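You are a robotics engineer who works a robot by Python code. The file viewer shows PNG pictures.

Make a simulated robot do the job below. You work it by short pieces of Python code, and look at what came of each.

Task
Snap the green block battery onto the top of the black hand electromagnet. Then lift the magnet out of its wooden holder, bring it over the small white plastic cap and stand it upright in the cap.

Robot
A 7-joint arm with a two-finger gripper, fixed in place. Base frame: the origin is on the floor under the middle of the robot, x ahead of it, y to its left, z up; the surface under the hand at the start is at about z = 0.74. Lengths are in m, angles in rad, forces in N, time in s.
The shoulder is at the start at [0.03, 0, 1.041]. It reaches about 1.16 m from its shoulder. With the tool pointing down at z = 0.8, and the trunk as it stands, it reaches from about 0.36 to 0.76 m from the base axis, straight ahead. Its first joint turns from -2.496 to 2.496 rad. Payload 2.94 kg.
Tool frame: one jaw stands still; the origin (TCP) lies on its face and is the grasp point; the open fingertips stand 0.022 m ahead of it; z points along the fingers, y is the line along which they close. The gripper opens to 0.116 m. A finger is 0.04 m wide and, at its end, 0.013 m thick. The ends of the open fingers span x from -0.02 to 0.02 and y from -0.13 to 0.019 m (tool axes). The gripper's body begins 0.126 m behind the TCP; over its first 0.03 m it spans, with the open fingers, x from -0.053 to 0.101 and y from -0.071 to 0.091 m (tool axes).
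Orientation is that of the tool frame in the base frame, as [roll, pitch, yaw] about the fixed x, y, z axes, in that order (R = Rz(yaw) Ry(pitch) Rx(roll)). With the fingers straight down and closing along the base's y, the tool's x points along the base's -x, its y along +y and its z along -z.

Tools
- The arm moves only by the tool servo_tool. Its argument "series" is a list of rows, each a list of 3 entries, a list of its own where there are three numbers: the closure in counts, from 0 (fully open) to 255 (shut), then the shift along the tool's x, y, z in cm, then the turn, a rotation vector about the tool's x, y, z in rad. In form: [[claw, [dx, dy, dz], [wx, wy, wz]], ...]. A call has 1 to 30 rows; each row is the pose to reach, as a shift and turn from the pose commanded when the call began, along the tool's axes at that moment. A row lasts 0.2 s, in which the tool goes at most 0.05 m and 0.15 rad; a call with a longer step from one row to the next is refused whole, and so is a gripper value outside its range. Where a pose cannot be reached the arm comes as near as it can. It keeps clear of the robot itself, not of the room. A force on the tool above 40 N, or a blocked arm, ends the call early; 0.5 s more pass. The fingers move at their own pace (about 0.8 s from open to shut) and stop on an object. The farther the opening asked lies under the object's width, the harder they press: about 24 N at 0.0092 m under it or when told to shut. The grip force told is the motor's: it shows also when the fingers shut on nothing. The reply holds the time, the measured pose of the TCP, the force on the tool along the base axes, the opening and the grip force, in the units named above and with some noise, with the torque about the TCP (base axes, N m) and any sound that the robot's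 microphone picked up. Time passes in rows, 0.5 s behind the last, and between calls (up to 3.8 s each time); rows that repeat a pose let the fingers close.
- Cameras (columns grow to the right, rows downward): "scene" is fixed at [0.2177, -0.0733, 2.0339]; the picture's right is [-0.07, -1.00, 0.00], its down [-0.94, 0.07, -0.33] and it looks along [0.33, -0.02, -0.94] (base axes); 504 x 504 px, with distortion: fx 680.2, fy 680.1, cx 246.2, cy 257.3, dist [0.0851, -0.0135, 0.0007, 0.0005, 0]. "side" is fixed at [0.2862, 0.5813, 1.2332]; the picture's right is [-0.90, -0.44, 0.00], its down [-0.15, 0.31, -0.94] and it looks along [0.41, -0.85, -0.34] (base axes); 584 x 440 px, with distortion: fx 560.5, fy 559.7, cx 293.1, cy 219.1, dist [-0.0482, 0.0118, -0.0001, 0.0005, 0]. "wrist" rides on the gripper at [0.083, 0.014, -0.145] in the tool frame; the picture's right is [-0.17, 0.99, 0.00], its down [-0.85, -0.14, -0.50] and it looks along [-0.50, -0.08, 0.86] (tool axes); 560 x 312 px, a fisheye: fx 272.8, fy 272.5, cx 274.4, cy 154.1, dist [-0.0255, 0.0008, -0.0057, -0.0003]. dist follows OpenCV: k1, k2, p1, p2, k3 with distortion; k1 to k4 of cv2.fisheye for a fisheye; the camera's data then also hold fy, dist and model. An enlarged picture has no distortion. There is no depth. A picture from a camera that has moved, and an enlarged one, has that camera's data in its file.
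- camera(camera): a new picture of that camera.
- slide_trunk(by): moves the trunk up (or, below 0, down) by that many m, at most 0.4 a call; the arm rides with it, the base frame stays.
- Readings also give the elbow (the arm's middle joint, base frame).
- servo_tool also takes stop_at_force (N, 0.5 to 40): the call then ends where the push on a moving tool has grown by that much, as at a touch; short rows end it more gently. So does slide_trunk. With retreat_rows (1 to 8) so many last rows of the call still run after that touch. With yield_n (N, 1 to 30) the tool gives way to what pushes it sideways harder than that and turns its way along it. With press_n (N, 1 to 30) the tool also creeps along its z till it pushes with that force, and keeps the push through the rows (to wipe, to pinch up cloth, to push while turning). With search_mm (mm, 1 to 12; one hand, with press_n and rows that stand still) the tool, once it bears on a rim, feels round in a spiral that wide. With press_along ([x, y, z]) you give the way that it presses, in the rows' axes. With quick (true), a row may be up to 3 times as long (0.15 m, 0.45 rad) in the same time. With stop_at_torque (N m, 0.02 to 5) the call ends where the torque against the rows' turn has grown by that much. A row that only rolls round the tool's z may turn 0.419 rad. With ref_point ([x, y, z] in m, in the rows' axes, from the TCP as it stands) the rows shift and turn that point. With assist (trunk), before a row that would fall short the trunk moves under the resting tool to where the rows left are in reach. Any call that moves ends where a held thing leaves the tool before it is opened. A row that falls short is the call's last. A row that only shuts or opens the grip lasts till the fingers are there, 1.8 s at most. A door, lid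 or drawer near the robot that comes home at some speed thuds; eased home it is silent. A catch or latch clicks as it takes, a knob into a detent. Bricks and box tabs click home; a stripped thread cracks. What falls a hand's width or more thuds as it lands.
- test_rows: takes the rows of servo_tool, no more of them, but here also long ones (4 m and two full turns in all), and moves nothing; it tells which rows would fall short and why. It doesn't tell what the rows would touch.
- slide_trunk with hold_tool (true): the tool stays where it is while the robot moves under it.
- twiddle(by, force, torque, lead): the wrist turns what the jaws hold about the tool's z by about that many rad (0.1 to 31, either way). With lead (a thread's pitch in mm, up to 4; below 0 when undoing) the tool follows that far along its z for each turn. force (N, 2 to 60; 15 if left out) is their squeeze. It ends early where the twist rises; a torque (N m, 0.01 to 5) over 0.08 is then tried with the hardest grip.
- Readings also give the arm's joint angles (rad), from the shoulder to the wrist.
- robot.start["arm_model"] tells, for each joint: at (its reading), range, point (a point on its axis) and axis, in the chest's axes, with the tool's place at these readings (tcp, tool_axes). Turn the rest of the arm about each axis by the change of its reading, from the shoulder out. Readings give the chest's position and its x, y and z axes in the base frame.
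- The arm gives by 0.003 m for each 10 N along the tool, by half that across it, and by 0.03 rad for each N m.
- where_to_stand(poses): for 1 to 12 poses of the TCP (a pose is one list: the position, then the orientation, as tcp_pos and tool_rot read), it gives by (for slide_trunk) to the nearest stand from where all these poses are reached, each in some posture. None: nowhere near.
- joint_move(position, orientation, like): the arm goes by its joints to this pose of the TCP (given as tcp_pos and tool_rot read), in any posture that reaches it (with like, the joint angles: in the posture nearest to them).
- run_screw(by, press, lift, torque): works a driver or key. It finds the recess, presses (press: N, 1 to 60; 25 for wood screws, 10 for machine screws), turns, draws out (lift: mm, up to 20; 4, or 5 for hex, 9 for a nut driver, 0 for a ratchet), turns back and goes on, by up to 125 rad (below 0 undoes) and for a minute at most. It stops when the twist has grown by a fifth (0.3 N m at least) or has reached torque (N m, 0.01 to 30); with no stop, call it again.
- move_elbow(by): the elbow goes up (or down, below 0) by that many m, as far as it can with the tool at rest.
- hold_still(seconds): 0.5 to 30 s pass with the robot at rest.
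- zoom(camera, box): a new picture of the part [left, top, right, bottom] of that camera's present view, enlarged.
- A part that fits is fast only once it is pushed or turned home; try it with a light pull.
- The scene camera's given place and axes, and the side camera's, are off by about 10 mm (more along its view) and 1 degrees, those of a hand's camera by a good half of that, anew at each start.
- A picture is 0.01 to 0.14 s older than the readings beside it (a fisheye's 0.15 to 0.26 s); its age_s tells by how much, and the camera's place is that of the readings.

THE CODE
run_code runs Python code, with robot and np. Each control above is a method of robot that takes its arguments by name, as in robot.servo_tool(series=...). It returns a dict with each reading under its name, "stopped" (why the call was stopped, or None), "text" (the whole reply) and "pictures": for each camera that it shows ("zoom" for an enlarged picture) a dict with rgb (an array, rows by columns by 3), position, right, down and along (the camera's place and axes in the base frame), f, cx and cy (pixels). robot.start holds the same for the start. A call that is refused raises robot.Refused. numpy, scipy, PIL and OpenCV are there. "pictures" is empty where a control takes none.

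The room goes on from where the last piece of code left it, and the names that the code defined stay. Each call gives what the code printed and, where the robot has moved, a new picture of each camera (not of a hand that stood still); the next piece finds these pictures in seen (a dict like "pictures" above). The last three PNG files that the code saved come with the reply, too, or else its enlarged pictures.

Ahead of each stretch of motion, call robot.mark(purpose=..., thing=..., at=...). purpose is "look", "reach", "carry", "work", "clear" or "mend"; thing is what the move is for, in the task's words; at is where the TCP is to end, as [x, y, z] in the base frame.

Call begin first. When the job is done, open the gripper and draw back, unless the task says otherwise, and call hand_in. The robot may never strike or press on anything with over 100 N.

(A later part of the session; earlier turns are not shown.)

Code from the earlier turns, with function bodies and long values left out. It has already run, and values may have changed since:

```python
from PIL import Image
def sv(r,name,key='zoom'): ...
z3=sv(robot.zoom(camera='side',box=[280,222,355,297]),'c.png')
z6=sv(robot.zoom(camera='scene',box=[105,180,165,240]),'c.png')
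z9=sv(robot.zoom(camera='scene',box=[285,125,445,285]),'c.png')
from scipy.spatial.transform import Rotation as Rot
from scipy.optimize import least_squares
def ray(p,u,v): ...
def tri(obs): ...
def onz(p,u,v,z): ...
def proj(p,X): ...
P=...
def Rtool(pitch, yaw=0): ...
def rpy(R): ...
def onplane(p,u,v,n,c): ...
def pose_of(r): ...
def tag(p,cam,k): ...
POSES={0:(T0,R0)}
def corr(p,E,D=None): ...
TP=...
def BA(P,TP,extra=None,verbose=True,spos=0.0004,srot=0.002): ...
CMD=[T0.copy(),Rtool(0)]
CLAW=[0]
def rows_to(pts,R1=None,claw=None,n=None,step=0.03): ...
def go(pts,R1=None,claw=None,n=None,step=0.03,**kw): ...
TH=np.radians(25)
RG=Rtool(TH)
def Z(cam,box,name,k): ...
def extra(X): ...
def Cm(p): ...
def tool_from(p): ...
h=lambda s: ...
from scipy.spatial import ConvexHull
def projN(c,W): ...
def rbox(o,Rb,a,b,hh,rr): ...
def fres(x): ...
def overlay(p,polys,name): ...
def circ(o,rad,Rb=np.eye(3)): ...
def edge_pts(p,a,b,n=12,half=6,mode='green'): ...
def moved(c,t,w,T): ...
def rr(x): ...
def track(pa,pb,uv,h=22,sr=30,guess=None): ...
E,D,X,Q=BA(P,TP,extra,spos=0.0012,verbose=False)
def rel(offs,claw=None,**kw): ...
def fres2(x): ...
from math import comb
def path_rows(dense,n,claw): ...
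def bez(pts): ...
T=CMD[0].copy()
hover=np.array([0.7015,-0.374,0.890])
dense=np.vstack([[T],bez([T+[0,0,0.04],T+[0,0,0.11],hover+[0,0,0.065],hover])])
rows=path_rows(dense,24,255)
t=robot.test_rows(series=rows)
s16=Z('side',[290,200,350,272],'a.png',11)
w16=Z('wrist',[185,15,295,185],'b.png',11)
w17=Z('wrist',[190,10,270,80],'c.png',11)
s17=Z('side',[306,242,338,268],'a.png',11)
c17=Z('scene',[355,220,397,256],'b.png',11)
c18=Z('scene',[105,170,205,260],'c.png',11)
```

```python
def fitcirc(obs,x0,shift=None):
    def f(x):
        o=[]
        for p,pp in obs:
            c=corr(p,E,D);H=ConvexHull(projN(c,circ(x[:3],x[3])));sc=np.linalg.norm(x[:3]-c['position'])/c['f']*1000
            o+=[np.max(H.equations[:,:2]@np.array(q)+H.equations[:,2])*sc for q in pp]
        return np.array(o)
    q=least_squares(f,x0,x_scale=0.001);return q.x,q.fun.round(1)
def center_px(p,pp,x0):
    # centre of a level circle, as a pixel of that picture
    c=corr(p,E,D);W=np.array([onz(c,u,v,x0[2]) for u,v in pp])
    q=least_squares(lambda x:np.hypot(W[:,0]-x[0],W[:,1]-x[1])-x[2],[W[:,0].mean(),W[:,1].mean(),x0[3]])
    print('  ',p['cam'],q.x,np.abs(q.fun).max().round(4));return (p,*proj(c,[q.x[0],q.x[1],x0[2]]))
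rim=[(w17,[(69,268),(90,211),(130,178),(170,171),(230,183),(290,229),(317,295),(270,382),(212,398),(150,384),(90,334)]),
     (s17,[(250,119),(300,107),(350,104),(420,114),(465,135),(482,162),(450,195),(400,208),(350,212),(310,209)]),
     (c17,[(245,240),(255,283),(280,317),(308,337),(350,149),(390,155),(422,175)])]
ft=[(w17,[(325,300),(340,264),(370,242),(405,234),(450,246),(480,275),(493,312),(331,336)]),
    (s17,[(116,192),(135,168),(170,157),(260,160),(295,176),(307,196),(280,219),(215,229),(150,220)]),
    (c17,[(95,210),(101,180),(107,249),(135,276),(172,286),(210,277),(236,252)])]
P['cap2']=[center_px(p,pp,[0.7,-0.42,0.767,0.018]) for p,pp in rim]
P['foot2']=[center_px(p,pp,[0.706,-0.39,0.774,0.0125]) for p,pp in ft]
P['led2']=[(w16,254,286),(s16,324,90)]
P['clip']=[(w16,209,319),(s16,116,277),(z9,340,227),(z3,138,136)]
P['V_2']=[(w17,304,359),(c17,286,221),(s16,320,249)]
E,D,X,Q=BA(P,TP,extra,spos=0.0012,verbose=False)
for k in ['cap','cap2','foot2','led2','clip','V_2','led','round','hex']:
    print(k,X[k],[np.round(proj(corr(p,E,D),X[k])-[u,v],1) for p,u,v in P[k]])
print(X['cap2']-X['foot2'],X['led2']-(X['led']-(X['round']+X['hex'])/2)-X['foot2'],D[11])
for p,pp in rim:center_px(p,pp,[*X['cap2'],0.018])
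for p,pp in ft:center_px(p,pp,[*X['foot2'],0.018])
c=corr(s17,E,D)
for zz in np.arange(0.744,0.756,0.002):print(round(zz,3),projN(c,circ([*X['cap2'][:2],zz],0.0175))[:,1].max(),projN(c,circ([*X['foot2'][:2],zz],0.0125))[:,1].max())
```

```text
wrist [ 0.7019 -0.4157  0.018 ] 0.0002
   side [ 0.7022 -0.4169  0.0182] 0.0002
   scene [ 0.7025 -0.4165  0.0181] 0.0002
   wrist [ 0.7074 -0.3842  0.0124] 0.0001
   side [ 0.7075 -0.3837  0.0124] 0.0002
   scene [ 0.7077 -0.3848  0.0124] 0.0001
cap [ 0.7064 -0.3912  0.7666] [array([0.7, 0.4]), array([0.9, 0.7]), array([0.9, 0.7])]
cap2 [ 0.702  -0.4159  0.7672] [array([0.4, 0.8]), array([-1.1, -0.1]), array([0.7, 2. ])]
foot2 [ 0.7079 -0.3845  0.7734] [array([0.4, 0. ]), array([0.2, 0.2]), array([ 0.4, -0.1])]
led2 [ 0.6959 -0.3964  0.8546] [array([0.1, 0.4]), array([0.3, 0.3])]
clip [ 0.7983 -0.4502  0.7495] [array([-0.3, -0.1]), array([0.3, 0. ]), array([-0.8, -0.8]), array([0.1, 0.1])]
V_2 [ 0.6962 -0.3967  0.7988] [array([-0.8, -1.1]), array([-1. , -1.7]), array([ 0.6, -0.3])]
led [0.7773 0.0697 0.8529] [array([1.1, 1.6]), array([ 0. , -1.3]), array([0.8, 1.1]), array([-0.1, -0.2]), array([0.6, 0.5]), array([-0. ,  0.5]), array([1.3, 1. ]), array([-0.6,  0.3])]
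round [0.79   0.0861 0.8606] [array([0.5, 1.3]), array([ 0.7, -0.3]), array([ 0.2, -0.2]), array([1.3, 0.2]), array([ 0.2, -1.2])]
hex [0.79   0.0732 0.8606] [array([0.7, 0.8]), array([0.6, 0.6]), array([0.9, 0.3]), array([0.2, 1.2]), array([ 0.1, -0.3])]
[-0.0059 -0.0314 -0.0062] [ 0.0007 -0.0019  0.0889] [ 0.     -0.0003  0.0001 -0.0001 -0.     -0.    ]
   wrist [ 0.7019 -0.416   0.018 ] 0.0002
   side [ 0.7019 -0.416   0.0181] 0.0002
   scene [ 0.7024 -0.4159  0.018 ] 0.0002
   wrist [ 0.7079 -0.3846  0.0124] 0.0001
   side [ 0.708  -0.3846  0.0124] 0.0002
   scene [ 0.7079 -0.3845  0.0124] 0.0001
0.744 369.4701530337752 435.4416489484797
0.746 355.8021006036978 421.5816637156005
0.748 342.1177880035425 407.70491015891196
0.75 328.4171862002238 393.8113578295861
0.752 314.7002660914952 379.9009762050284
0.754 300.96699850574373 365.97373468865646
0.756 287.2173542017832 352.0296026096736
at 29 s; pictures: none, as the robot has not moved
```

```python
Qc=Rot.from_rotvec([-0.016,-0.004,0]).as_matrix()
arm=np.array([0.7079,-0.3842,0.754])-POSES[11][0]
dxy=np.array([0.7020,-0.4159,0.754])-(POSES[11][0]+Qc@arm);dxy[2]=0;print(dxy)
T=CMD[0].copy();R=CMD[1]
wv=R.T@np.array([-0.016,-0.004,0])
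steps=[(0,4),(0,11),(0,18),(0.08,23),(0.27,25),(0.52,25),(0.77,24),(0.94,22),(1,20),(1,20)]
rows=[[255,[float(a) for a in R.T@(dxy*f+[0,0,z/1000])*100],[float(a) for a in wv*f]] for f,z in steps]
robot.mark(purpose='carry',thing='black hand electromagnet',at=[float(a) for a in T+dxy])
r=robot.servo_tool(series=rows,stop_at_force=4);print(r['text'])
if not r['stopped']: CMD[0]=T+dxy+[0,0,0.020];CMD[1]=Qc@R
s18=Z('side',[306,232,346,268],'a.png',12)
w18=Z('wrist',[205,5,285,85],'b.png',12);POSES[12]=tool_from(w18)
```

```text
[-0.0065 -0.0292  0.    ]
time: 32.1
tcp_pos: [0.6925, -0.4014, 0.9291]
tool_rot: [-3.124, 0.442, -3.135]
ft_force: [-1.3, -0.3, -1.4]
ft_torque: [0.01, 0.0, 0.0]
width: 0.0252
grasp_force: 24.0
joint angles: [0.286, 0.4, 0.269, 0.168, 0.155, 0.302, -0.906]
elbow: [0.4022, -0.2655, 1.3046]
joints allow a turn about the tool's z of: [3.84, -2.094]
trunk travel left (down, up): [-0.22, 0.27]
chest position: [0.0031, -0.0026, 1.1256]
chest axes: [[1.0, 0.0, -0.0022], [0.0, 1.0, 0.0016], [0.0022, -0.0016, 1.0]]
a.png [0.2862 0.5813 1.2332] [ 0.4096 -0.8451 -0.3435] 6876.4 {}
b.png [ 0.5533 -0.3856  1.0232] [ 0.8189 -0.0923 -0.5664] 1502.1 {}
at 32 s; pictures: scene, wrist, side, a.png, b.png
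```

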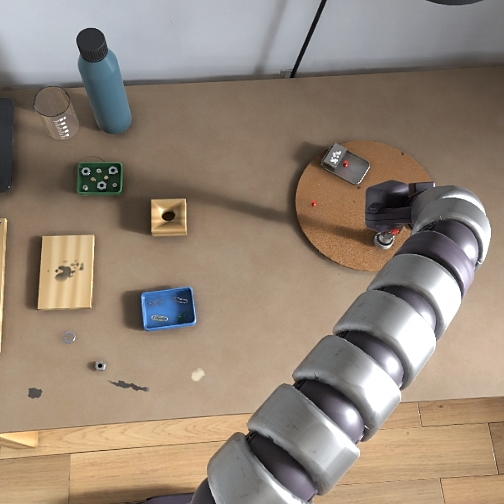

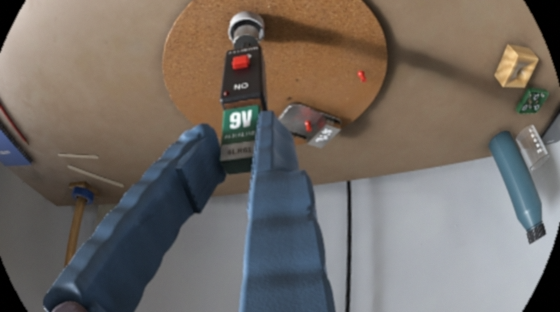

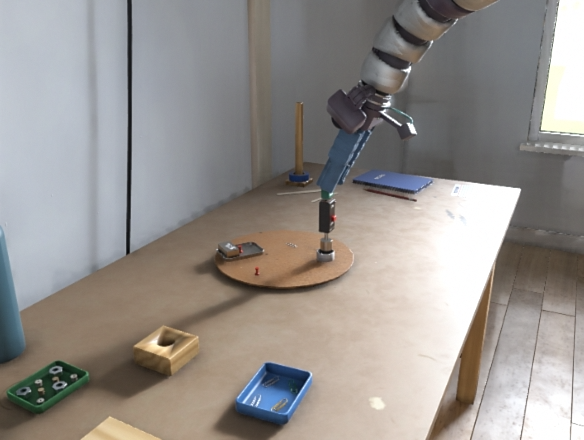

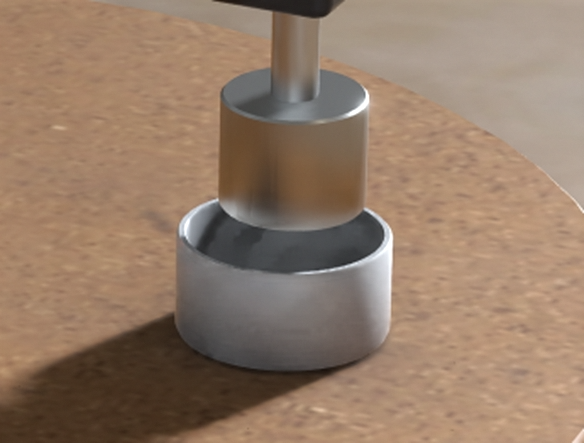

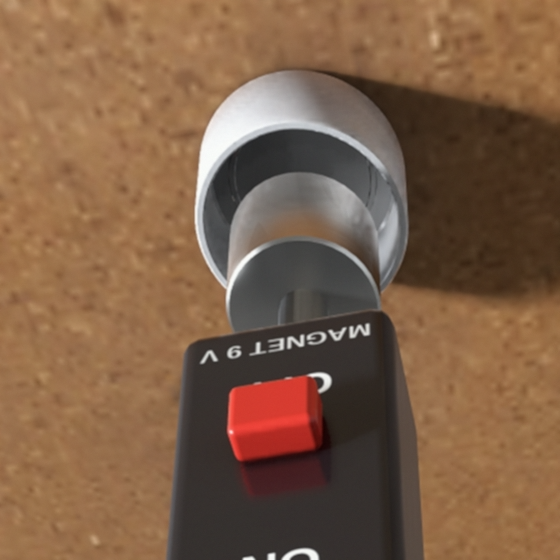

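```python
robot.mark(purpose='carry',thing='black hand electromagnet',at=[0.694,-0.4015,0.9055])
offs=[[0.5,0,-3],[0.9,0,-7.5],[0.9,0,-12],[0.9,0,-16],[0.9,0,-19],[0.9,0,-21]]+[[0.9,0,-21-0.8*i] for i in range(1,8)]
r=rel(offs,stop_at_force=2.0)
s19=Z('side',[290,180,360,272],'a.png',13)
w19=Z('wrist',[205,5,285,85],'b.png',13);POSES[13]=tool_from(w19)
```

```text
time: 34.7
tcp_pos: [0.6927, -0.4051, 0.9066]
tool_rot: [-3.125, 0.442, -3.135]
ft_force: [0.6, 0.0, -0.1]
ft_torque: [-0.03, -0.01, 0.03]
width: 0.0252
grasp_force: 23.9
joint angles: [0.286, 0.414, 0.271, 0.166, 0.185, 0.295, -0.929]
elbow: [0.4046, -0.2707, 1.2884]
joints allow a turn about the tool's z of: [3.84, -2.094]
trunk travel left (down, up): [-0.22, 0.27]
chest position: [0.003, -0.0026, 1.1256]
chest axes: [[1.0, 0.0, -0.0021], [0.0, 1.0, 0.0016], [0.0021, -0.0016, 1.0]]
stopped in row 10: the force on the tool changed by as much as was asked; the commanded pose now lies on the row's line, as far along as the tool got
a.png [0.2862 0.5813 1.2332] [ 0.4096 -0.8451 -0.3435] 2691.3 {}
b.png [ 0.5548 -0.3873  1.0022] [ 0.8171 -0.0938 -0.5689] 1502.1 {}
at 35 s; pictures: scene, wrist, side, a.png, b.png
```

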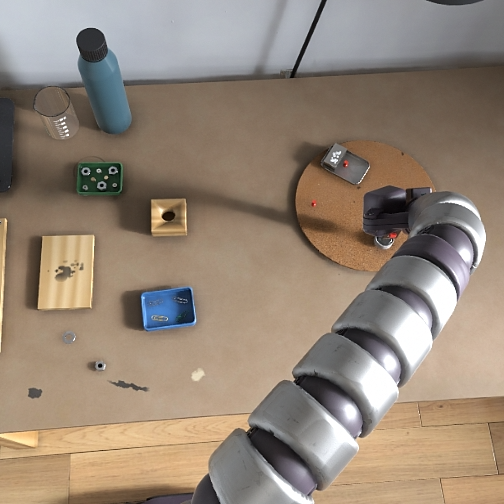

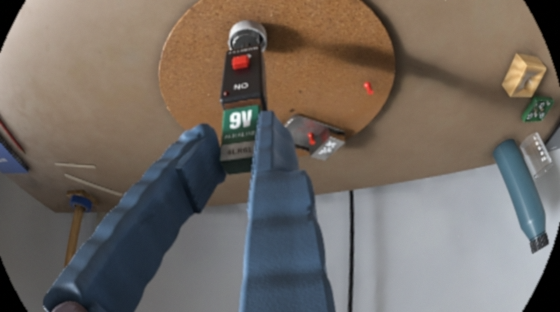

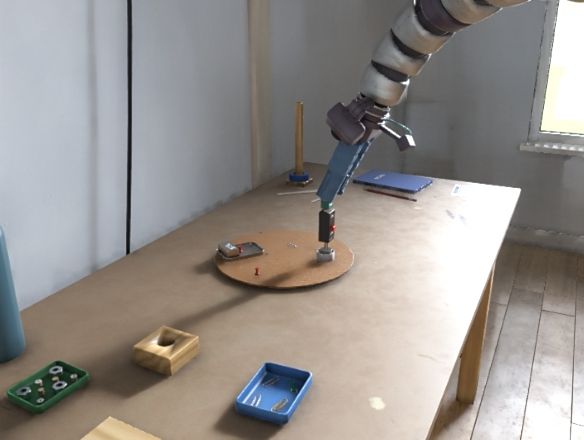

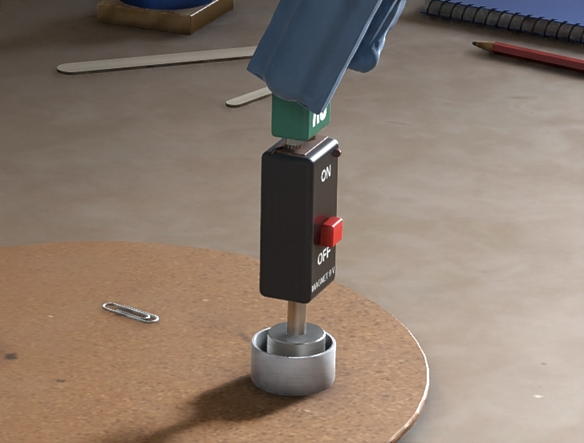

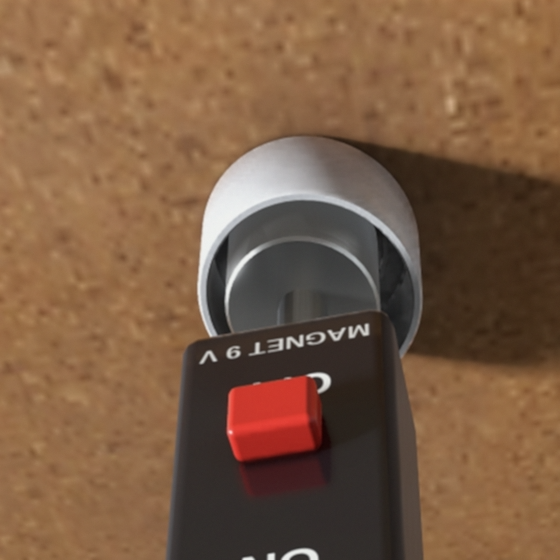

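```python
robot.mark(purpose='clear',thing='black hand electromagnet',at=[0.693,-0.394,0.907])
r=rel([[0,0,-0.2],[0,0,-0.2],[0,0.5,-0.2],[0,3,0],[0,7,0.3],[0,10,0.5]],claw=[212,198,185,168,150,135])
s20=Z('side',[290,180,360,272],'a.png',14)
w20=Z('wrist',[160,5,320,195],'b.png',14);POSES[14]=tool_from(w20)
c=corr(c18,E,D)
H=np.array([onz(c,u,v,0.7695) for u,v in[(230,173),(405,167),(408,326),(232,332)]]);print(H,H.mean(0))
c=corr(z6,E,D)
H0=np.array([onz(c,u,v,0.7695) for u,v in[(94,144),(385,128),(393,388),(98,404)]]);print(H0,H0.mean(0))
```

```text
time: 36.5
tcp_pos: [0.6936, -0.3934, 0.9057]
tool_rot: [-3.129, 0.439, -3.137]
ft_force: [0.1, 0.1, 0.5]
ft_torque: [0.0, -0.01, 0.0]
width: 0.0545
grasp_force: 0.1
joint angles: [0.281, 0.407, 0.267, 0.176, 0.176, 0.286, -0.915]
elbow: [0.4086, -0.2651, 1.2911]
joints allow a turn about the tool's z of: [3.84, -2.094]
trunk travel left (down, up): [-0.22, 0.27]
chest position: [0.0029, -0.0025, 1.1257]
chest axes: [[1.0, 0.0, -0.0021], [0.0, 1.0, 0.0015], [0.0021, -0.0015, 1.0]]
a.png [0.2862 0.5813 1.2332] [ 0.4096 -0.8451 -0.3435] 2691.3 {}
b.png [ 0.5562 -0.377   1.0011] [ 0.8159 -0.0904 -0.571 ] 676.3 {}
[[ 0.8148  0.0454  0.7695]
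 [ 0.813  -0.0243  0.7695]
 [ 0.7444 -0.0224  0.7695]
 [ 0.7463  0.0465  0.7695]] [0.7796 0.0113 0.7695]
[[0.824  0.1143 0.7695]
 [0.8239 0.0448 0.7695]
 [0.7561 0.0448 0.7695]
 [0.7564 0.1141 0.7695]] [0.7901 0.0795 0.7695]
at 37 s; pictures: scene, wrist, side, a.png, b.png
```

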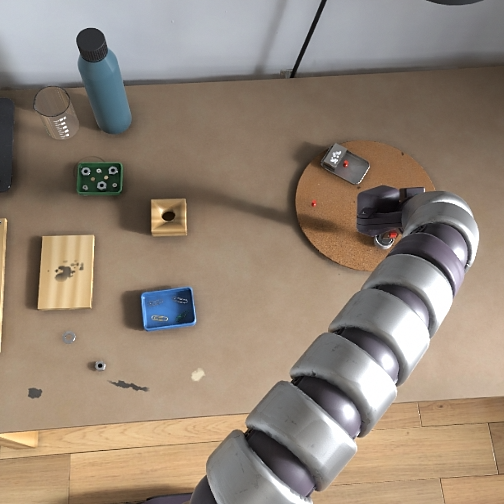

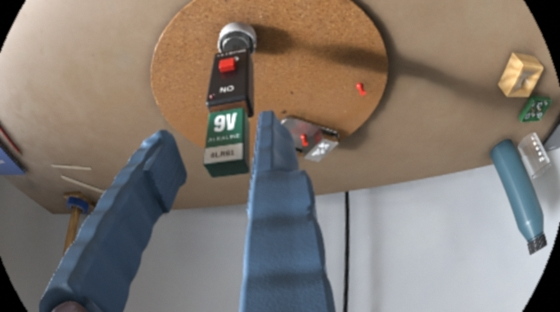

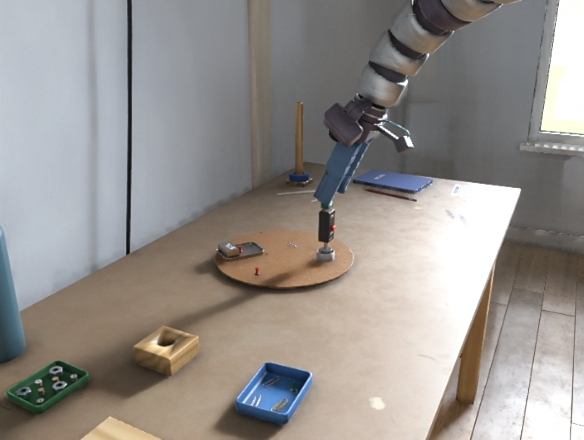

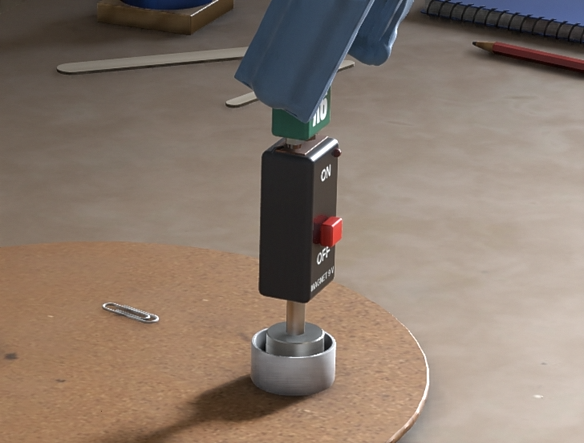

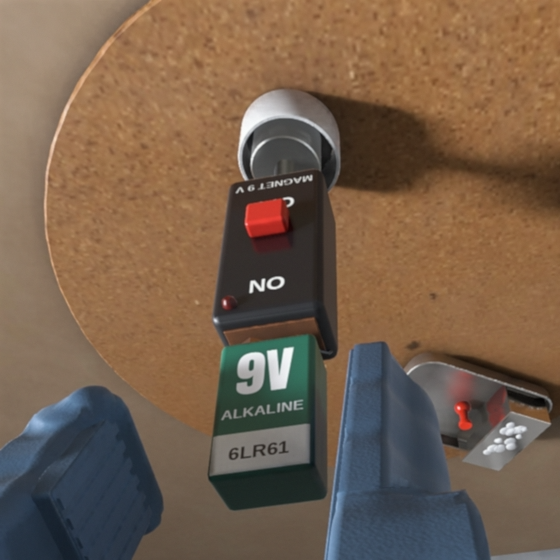

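```python
T=CMD[0].copy();R=CMD[1];print(T,POSES[14][0])
CMD[0]=T=np.array([0.6945,-0.3925,0.9045])
pre=np.array([0.776,0.055,0.806])
up=T+[-0.015,0,0.06]
dense=np.vstack([[T],bez([up,up+[-0.012,0,0.05],pre+[-0.02,-0.03,0.17],pre])])
n=22;rows=path_rows(dense,n,135)
wv=Rot.from_matrix(R.T@Rtool(TH,-0.02)).as_rotvec()
for i,row in enumerate(rows):
    f=np.clip((i-5)/(n-8),0,1);row[0]=int(135+(55-135)*f);row[2]=[float(a) for a in wv*f]
t=robot.test_rows(series=rows);print(t['text'],np.linalg.norm(np.diff([x[1] for x in rows],axis=0),axis=1).max())
if 'every row is in reach' in t['text']:
    robot.mark(purpose='mend',thing='wooden holder',at=[0.776,0.047,0.775])
    r=robot.servo_tool(series=rows);print(r['text'])
    CMD[0]=pre if not r['stopped'] else pose_of(r)[0];CMD[1]=Rtool(TH,-0.02);CLAW[0]=55
    w21=Z('wrist',[90,30,320,200],'a.png',15);POSES[15]=tool_from(w21);print(POSES[15][0])
    s21=Z('side',[110,280,230,390],'b.png',15)
    s22=Z('side',[290,180,360,272],'c.png',15)
```

```text
[ 0.6927 -0.3951  0.9071] [ 0.6945 -0.3922  0.9042]
every row is in reach 4.029749033477758
time: 41.5
tcp_pos: [0.7749, 0.0547, 0.8088]
tool_rot: [-3.139, 0.44, 3.122]
ft_force: [1.6, 0.1, -0.9]
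ft_torque: [0.0, 0.01, -0.02]
width: 0.0914
grasp_force: 0.0
joint angles: [0.143, 0.419, -0.197, 0.265, -0.002, 0.124, 0.283]
elbow: [0.4902, 0.0396, 1.2493]
joints allow a turn about the tool's z of: [3.142, -3.491]
trunk travel left (down, up): [-0.22, 0.27]
chest position: [0.0021, -0.0001, 1.1259]
chest axes: [[1.0, 0.0, -0.0024], [0.0, 1.0, -0.0002], [0.0024, 0.0002, 1.0]]
a.png [0.6375 0.073  0.9054] [ 0.8147 -0.1005 -0.5711] 513.2 {}
[0.7755 0.0561 0.8085]
b.png [0.2862 0.5813 1.2332] [ 0.4096 -0.8451 -0.3435] 2220.8 {}
c.png [0.2862 0.5813 1.2332] [ 0.4096 -0.8451 -0.3435] 2691.3 {}
at 42 s; pictures: scene, wrist, side, a.png, b.png, c.png
```

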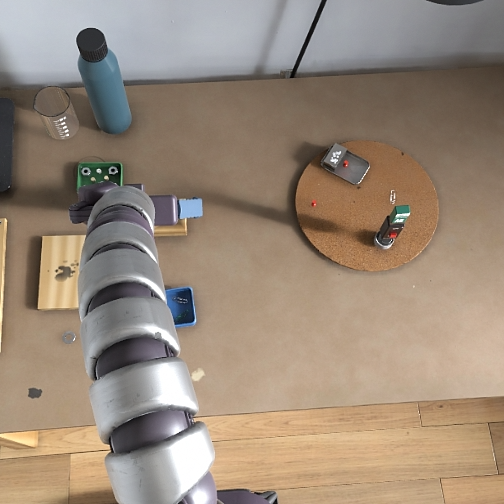

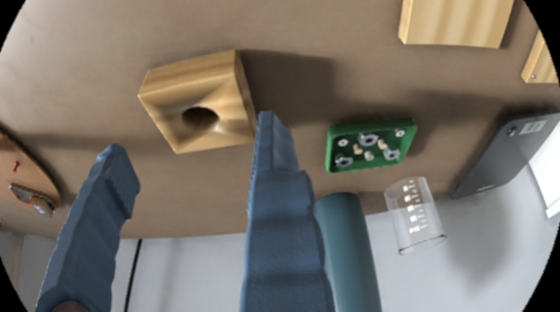

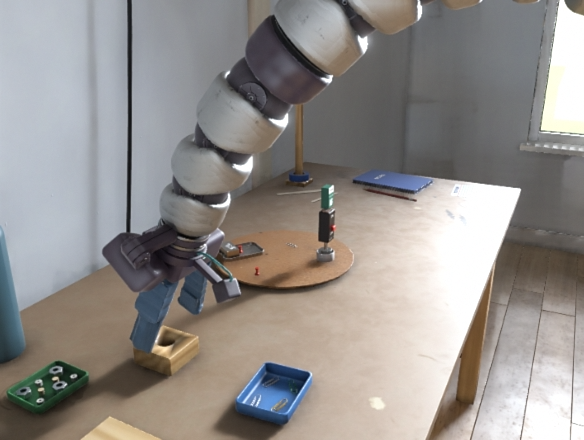

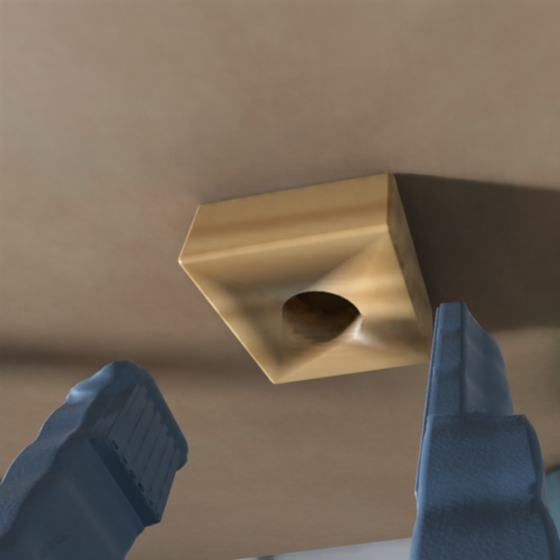

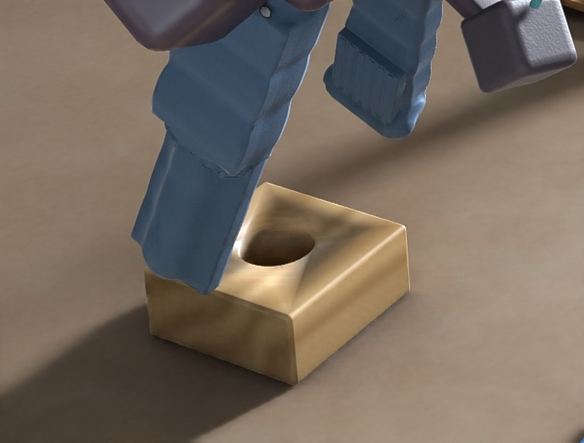

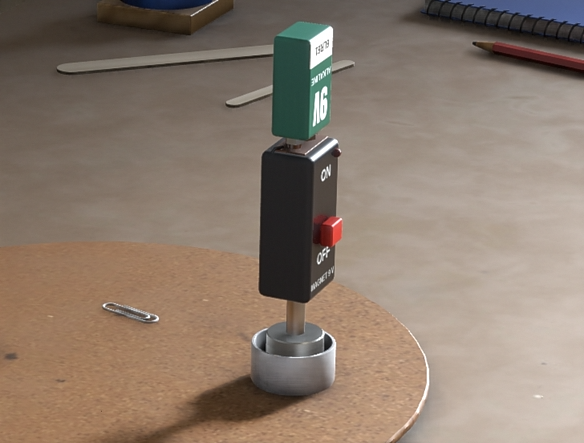

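```python
c=corr(w21,E,D);print([onz(c,u,v,0.7695) for u,v in[(388,230),(179,262),(274,384)]])
robot.mark(purpose='mend',thing='wooden holder',at=[0.776,0.047,0.775])
r=rel([[0,0,-5],[0,-1.5,-15],[0,-3.5,-25],[0,-5.5,-30.5],[0,-7.5,-32]],claw=[55,55,60,68,80],stop_at_force=5)
if not r['stopped']:
    r=rel([[0,-0.5,0],[0,-0.5,0],[0,-0.5,0]],claw=[95,108,135])
w22=Z('wrist',[90,50,320,220],'a.png',16)
s23=Z('side',[110,280,230,390],'b.png',16)
```

```text
[array([0.7445, 0.0466, 0.7695]), array([ 0.7421, -0.0198,  0.7695]), array([ 0.8097, -0.0218,  0.7695])]
time: 43.4
tcp_pos: [0.775, 0.0466, 0.7759]
tool_rot: [-3.139, 0.433, 3.121]
ft_force: [-0.4, 0.2, 0.9]
ft_torque: [-0.02, 0.0, -0.05]
width: 0.0788
grasp_force: 0.1
joint angles: [0.159, 0.443, -0.195, 0.257, -0.059, 0.115, 0.312]
elbow: [0.4957, 0.0317, 1.2212]
joints allow a turn about the tool's z of: [3.316, -3.491]
trunk travel left (down, up): [-0.22, 0.27]
chest position: [0.0021, -0.0002, 1.1259]
chest axes: [[1.0, 0.0, -0.0024], [0.0, 1.0, -0.0001], [0.0024, 0.0001, 1.0]]
time: 44.8
tcp_pos: [0.7755, 0.0473, 0.776]
tool_rot: [-3.137, 0.433, 3.121]
ft_force: [0.2, -1.0, 3.1]
mean force: [0.41, -0.72, 1.92]
ft_torque: [-0.02, -0.01, 0.01]
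width: 0.0693
grasp_force: 23.3
joint angles: [0.159, 0.445, -0.195, 0.255, -0.065, 0.117, 0.318]
elbow: [0.4971, 0.0322, 1.2214]
joints allow a turn about the tool's z of: [3.316, -3.491]
trunk travel left (down, up): [-0.22, 0.27]
chest position: [0.002, -0.0003, 1.126]
chest axes: [[1.0, 0.0, -0.0023], [0.0, 1.0, -0.0001], [0.0023, 0.0001, 1.0]]
a.png [0.6383 0.0642 0.8722] [ 0.8108 -0.1036 -0.5762] 530.1 {}
b.png [0.2862 0.5813 1.2332] [ 0.4096 -0.8451 -0.3435] 2220.8 {}
at 45 s; pictures: scene, wrist, side, a.png, b.png
```

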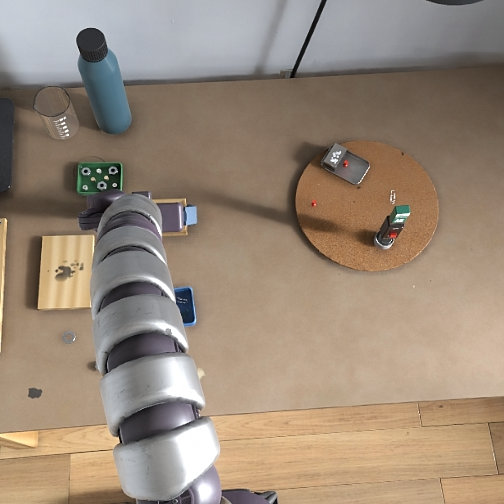

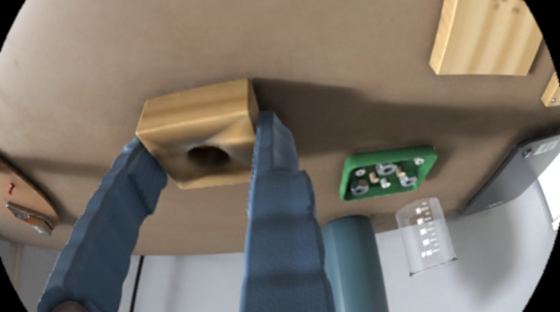

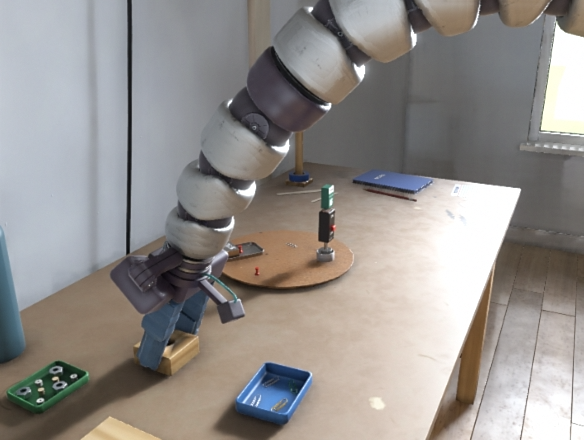

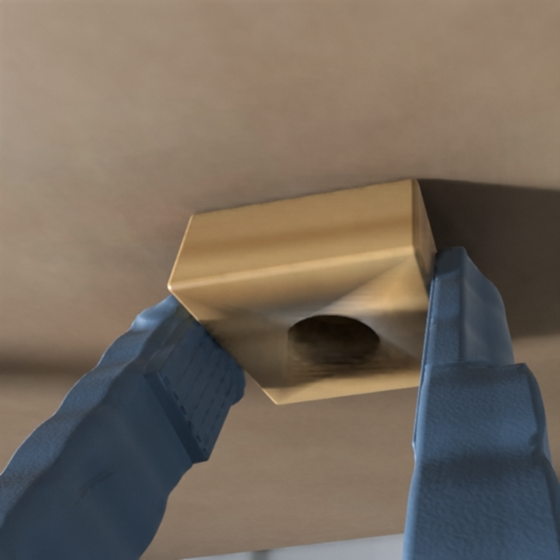

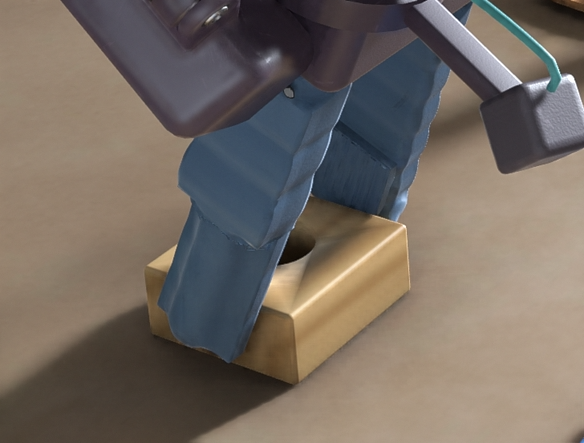

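```python
T=CMD[0].copy();R=CMD[1];dxy=np.array([0.0098,0.068,0]);wv=R.T@np.array([0,0,0.02])
steps=[(0,4),(0.05,8),(0.22,10),(0.5,10),(0.78,10),(0.95,8),(1,5),(1,2.5),(1,0.8)]
rows=[[135,[float(a) for a in R.T@(dxy*f+[0,0,z/1000])*100],[float(a) for a in wv*f]] for f,z in steps]
robot.mark(purpose='mend',thing='wooden holder',at=[float(a) for a in T+dxy])
r=robot.servo_tool(series=rows,stop_at_force=8);print(r['text'])
if not r['stopped']: CMD[0]=T+dxy+[0,0,0.0008];CMD[1]=RG
else: CMD[0],CMD[1]=pose_of(r)
s24=Z('side',[80,295,180,405],'b.png',17)
```

```text
time: 49.3
tcp_pos: [0.7871, 0.1148, 0.776]
tool_rot: [-3.138, 0.433, 3.138]
ft_force: [-0.4, 0.4, -2.1]
ft_torque: [0.04, -0.02, -0.02]
width: 0.0693
grasp_force: 23.5
joint angles: [0.094, 0.463, -0.215, 0.218, -0.164, 0.152, 0.482]
elbow: [0.4964, 0.073, 1.2065]
joints allow a turn about the tool's z of: [3.142, -3.491]
trunk travel left (down, up): [-0.22, 0.27]
chest position: [0.0023, 0.0001, 1.1259]
chest axes: [[1.0, 0.0, -0.0025], [0.0, 1.0, -0.0004], [0.0025, 0.0004, 1.0]]
b.png [0.2862 0.5813 1.2332] [ 0.4096 -0.8451 -0.3435] 2211.0 {}
at 49 s; pictures: scene, wrist, side, b.png
```

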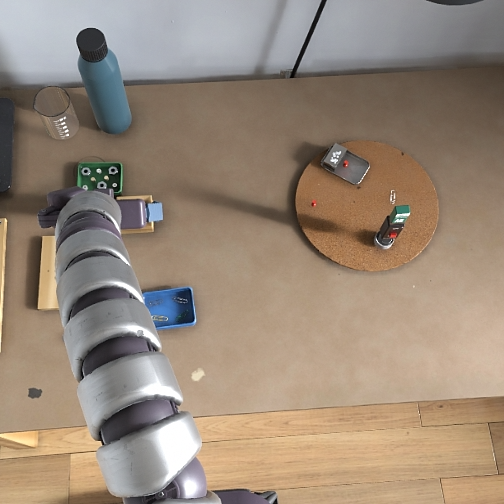

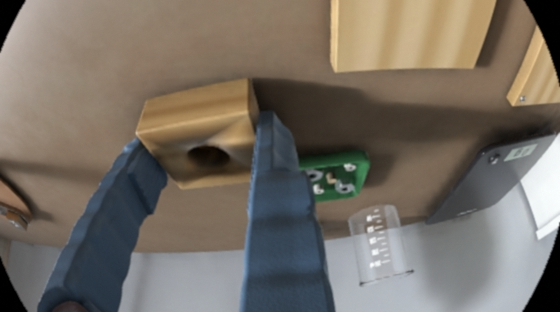

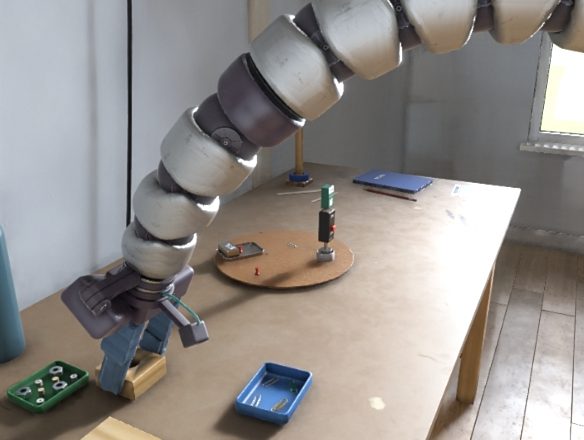

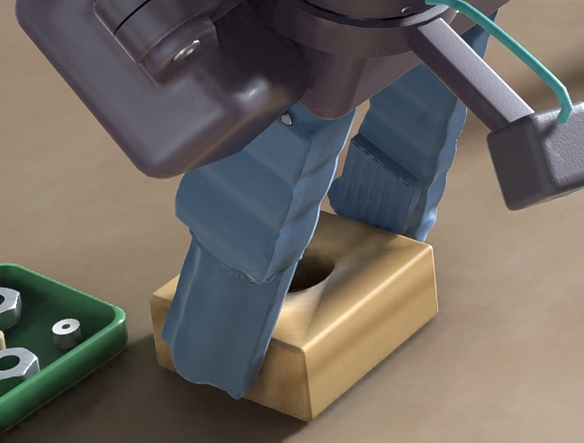

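```python
robot.mark(purpose='clear',thing='wooden holder',at=[0.66,0.15,0.95])
offs=[[0,0,-1],[0,0,-1],[0,3,0],[-2,6,12],[-8,8,35],[-22,12,66],[-46,18,100],[-76,25,132],[-103,31,156],[-120,34,170],[-126,35,175]]
r=rel(offs,claw=[135,80,60,45,30,15,0,0,0,0,0])
r=robot.hold_still(seconds=1.0)
e1=Z('side',[295,178,360,270],'a.png',18)
e2=Z('scene',[285,125,445,285],'b.png',18)
now=robot.camera(camera='scene')['pictures']['scene']['rgb'];nows=robot.camera(camera='side')['pictures']['side']['rgb']
d1=np.abs(now.astype(int)-robot.start['pictures']['scene']['rgb']).max(2);d2=np.abs(nows.astype(int)-robot.start['pictures']['side']['rgb']).max(2)
Image.fromarray(np.clip(np.hstack([d1[:440],d2])*3,0,255).astype(np.uint8)).save('c.png')
```

```text
time: 52.1
tcp_pos: [0.6595, 0.1474, 0.9519]
tool_rot: [-3.14, 0.442, -3.14]
ft_force: [0.5, 0.0, 0.2]
ft_torque: [-0.04, 0.0, -0.01]
width: 0.1161
grasp_force: 0.1
joint angles: [-0.168, 0.241, -0.157, 0.421, 0.183, 0.101, 0.262]
elbow: [0.383, 0.1297, 1.3989]
joints allow a turn about the tool's z of: [3.142, -4.014]
trunk travel left (down, up): [-0.22, 0.27]
chest position: [0.0028, 0.0008, 1.1251]
chest axes: [[1.0, 0.0, -0.0018], [0.0, 1.0, -0.0007], [0.0018, 0.0007, 1.0]]
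a.png [0.2862 0.5813 1.2332] [ 0.4096 -0.8451 -0.3435] 2691.3 {}
b.png [ 0.2177 -0.0733  2.0339] [ 0.3325 -0.023  -0.9428] 2147.7 {}
at 53 s; pictures: scene, wrist, side, a.png, b.png, c.png
```

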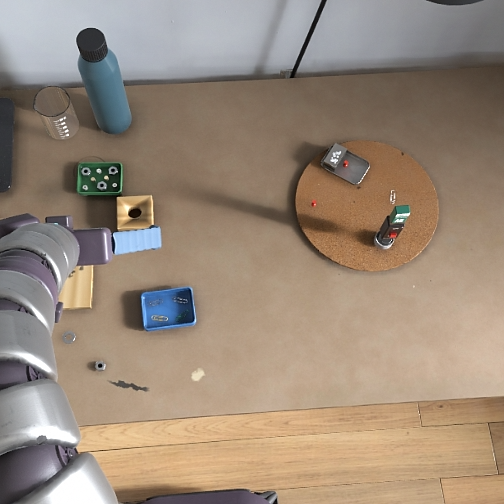

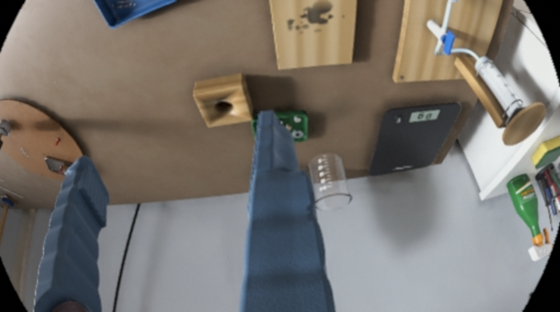

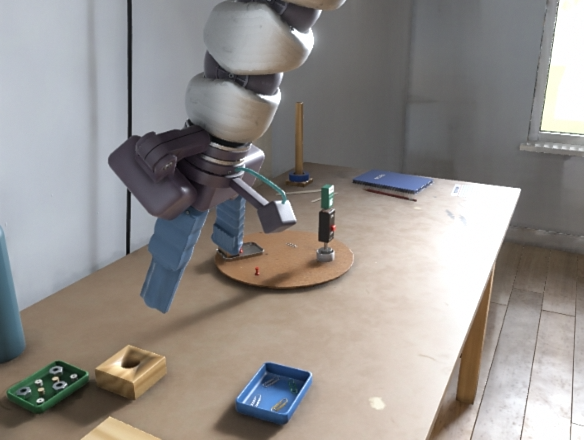

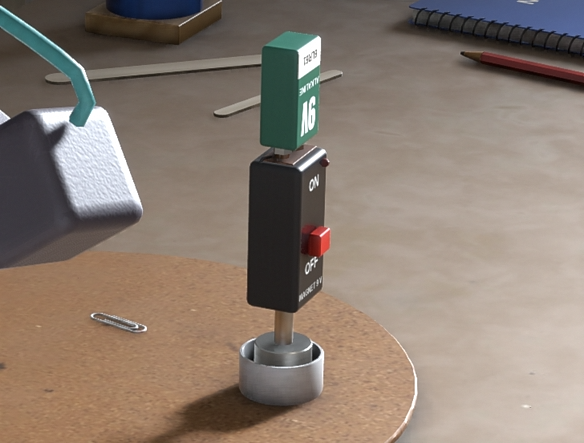

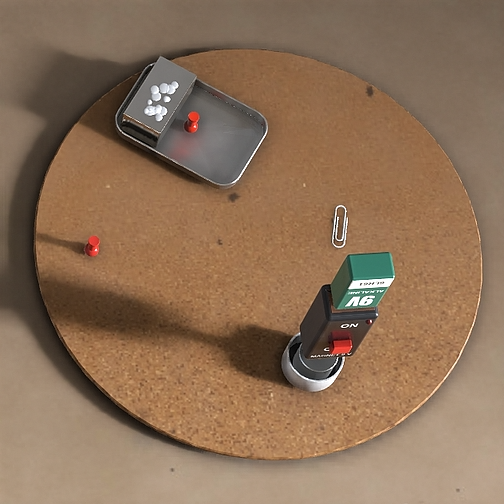

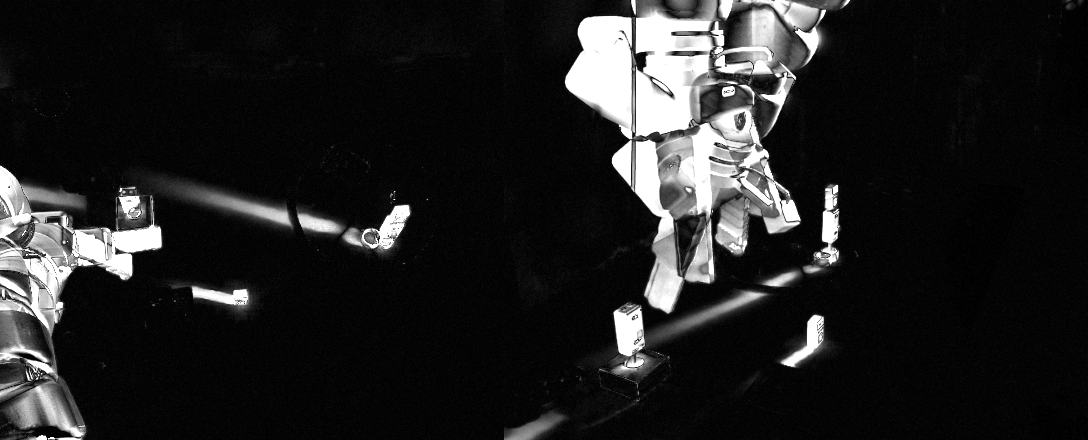

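Request:
hand_in()

```text
Handed in.
```

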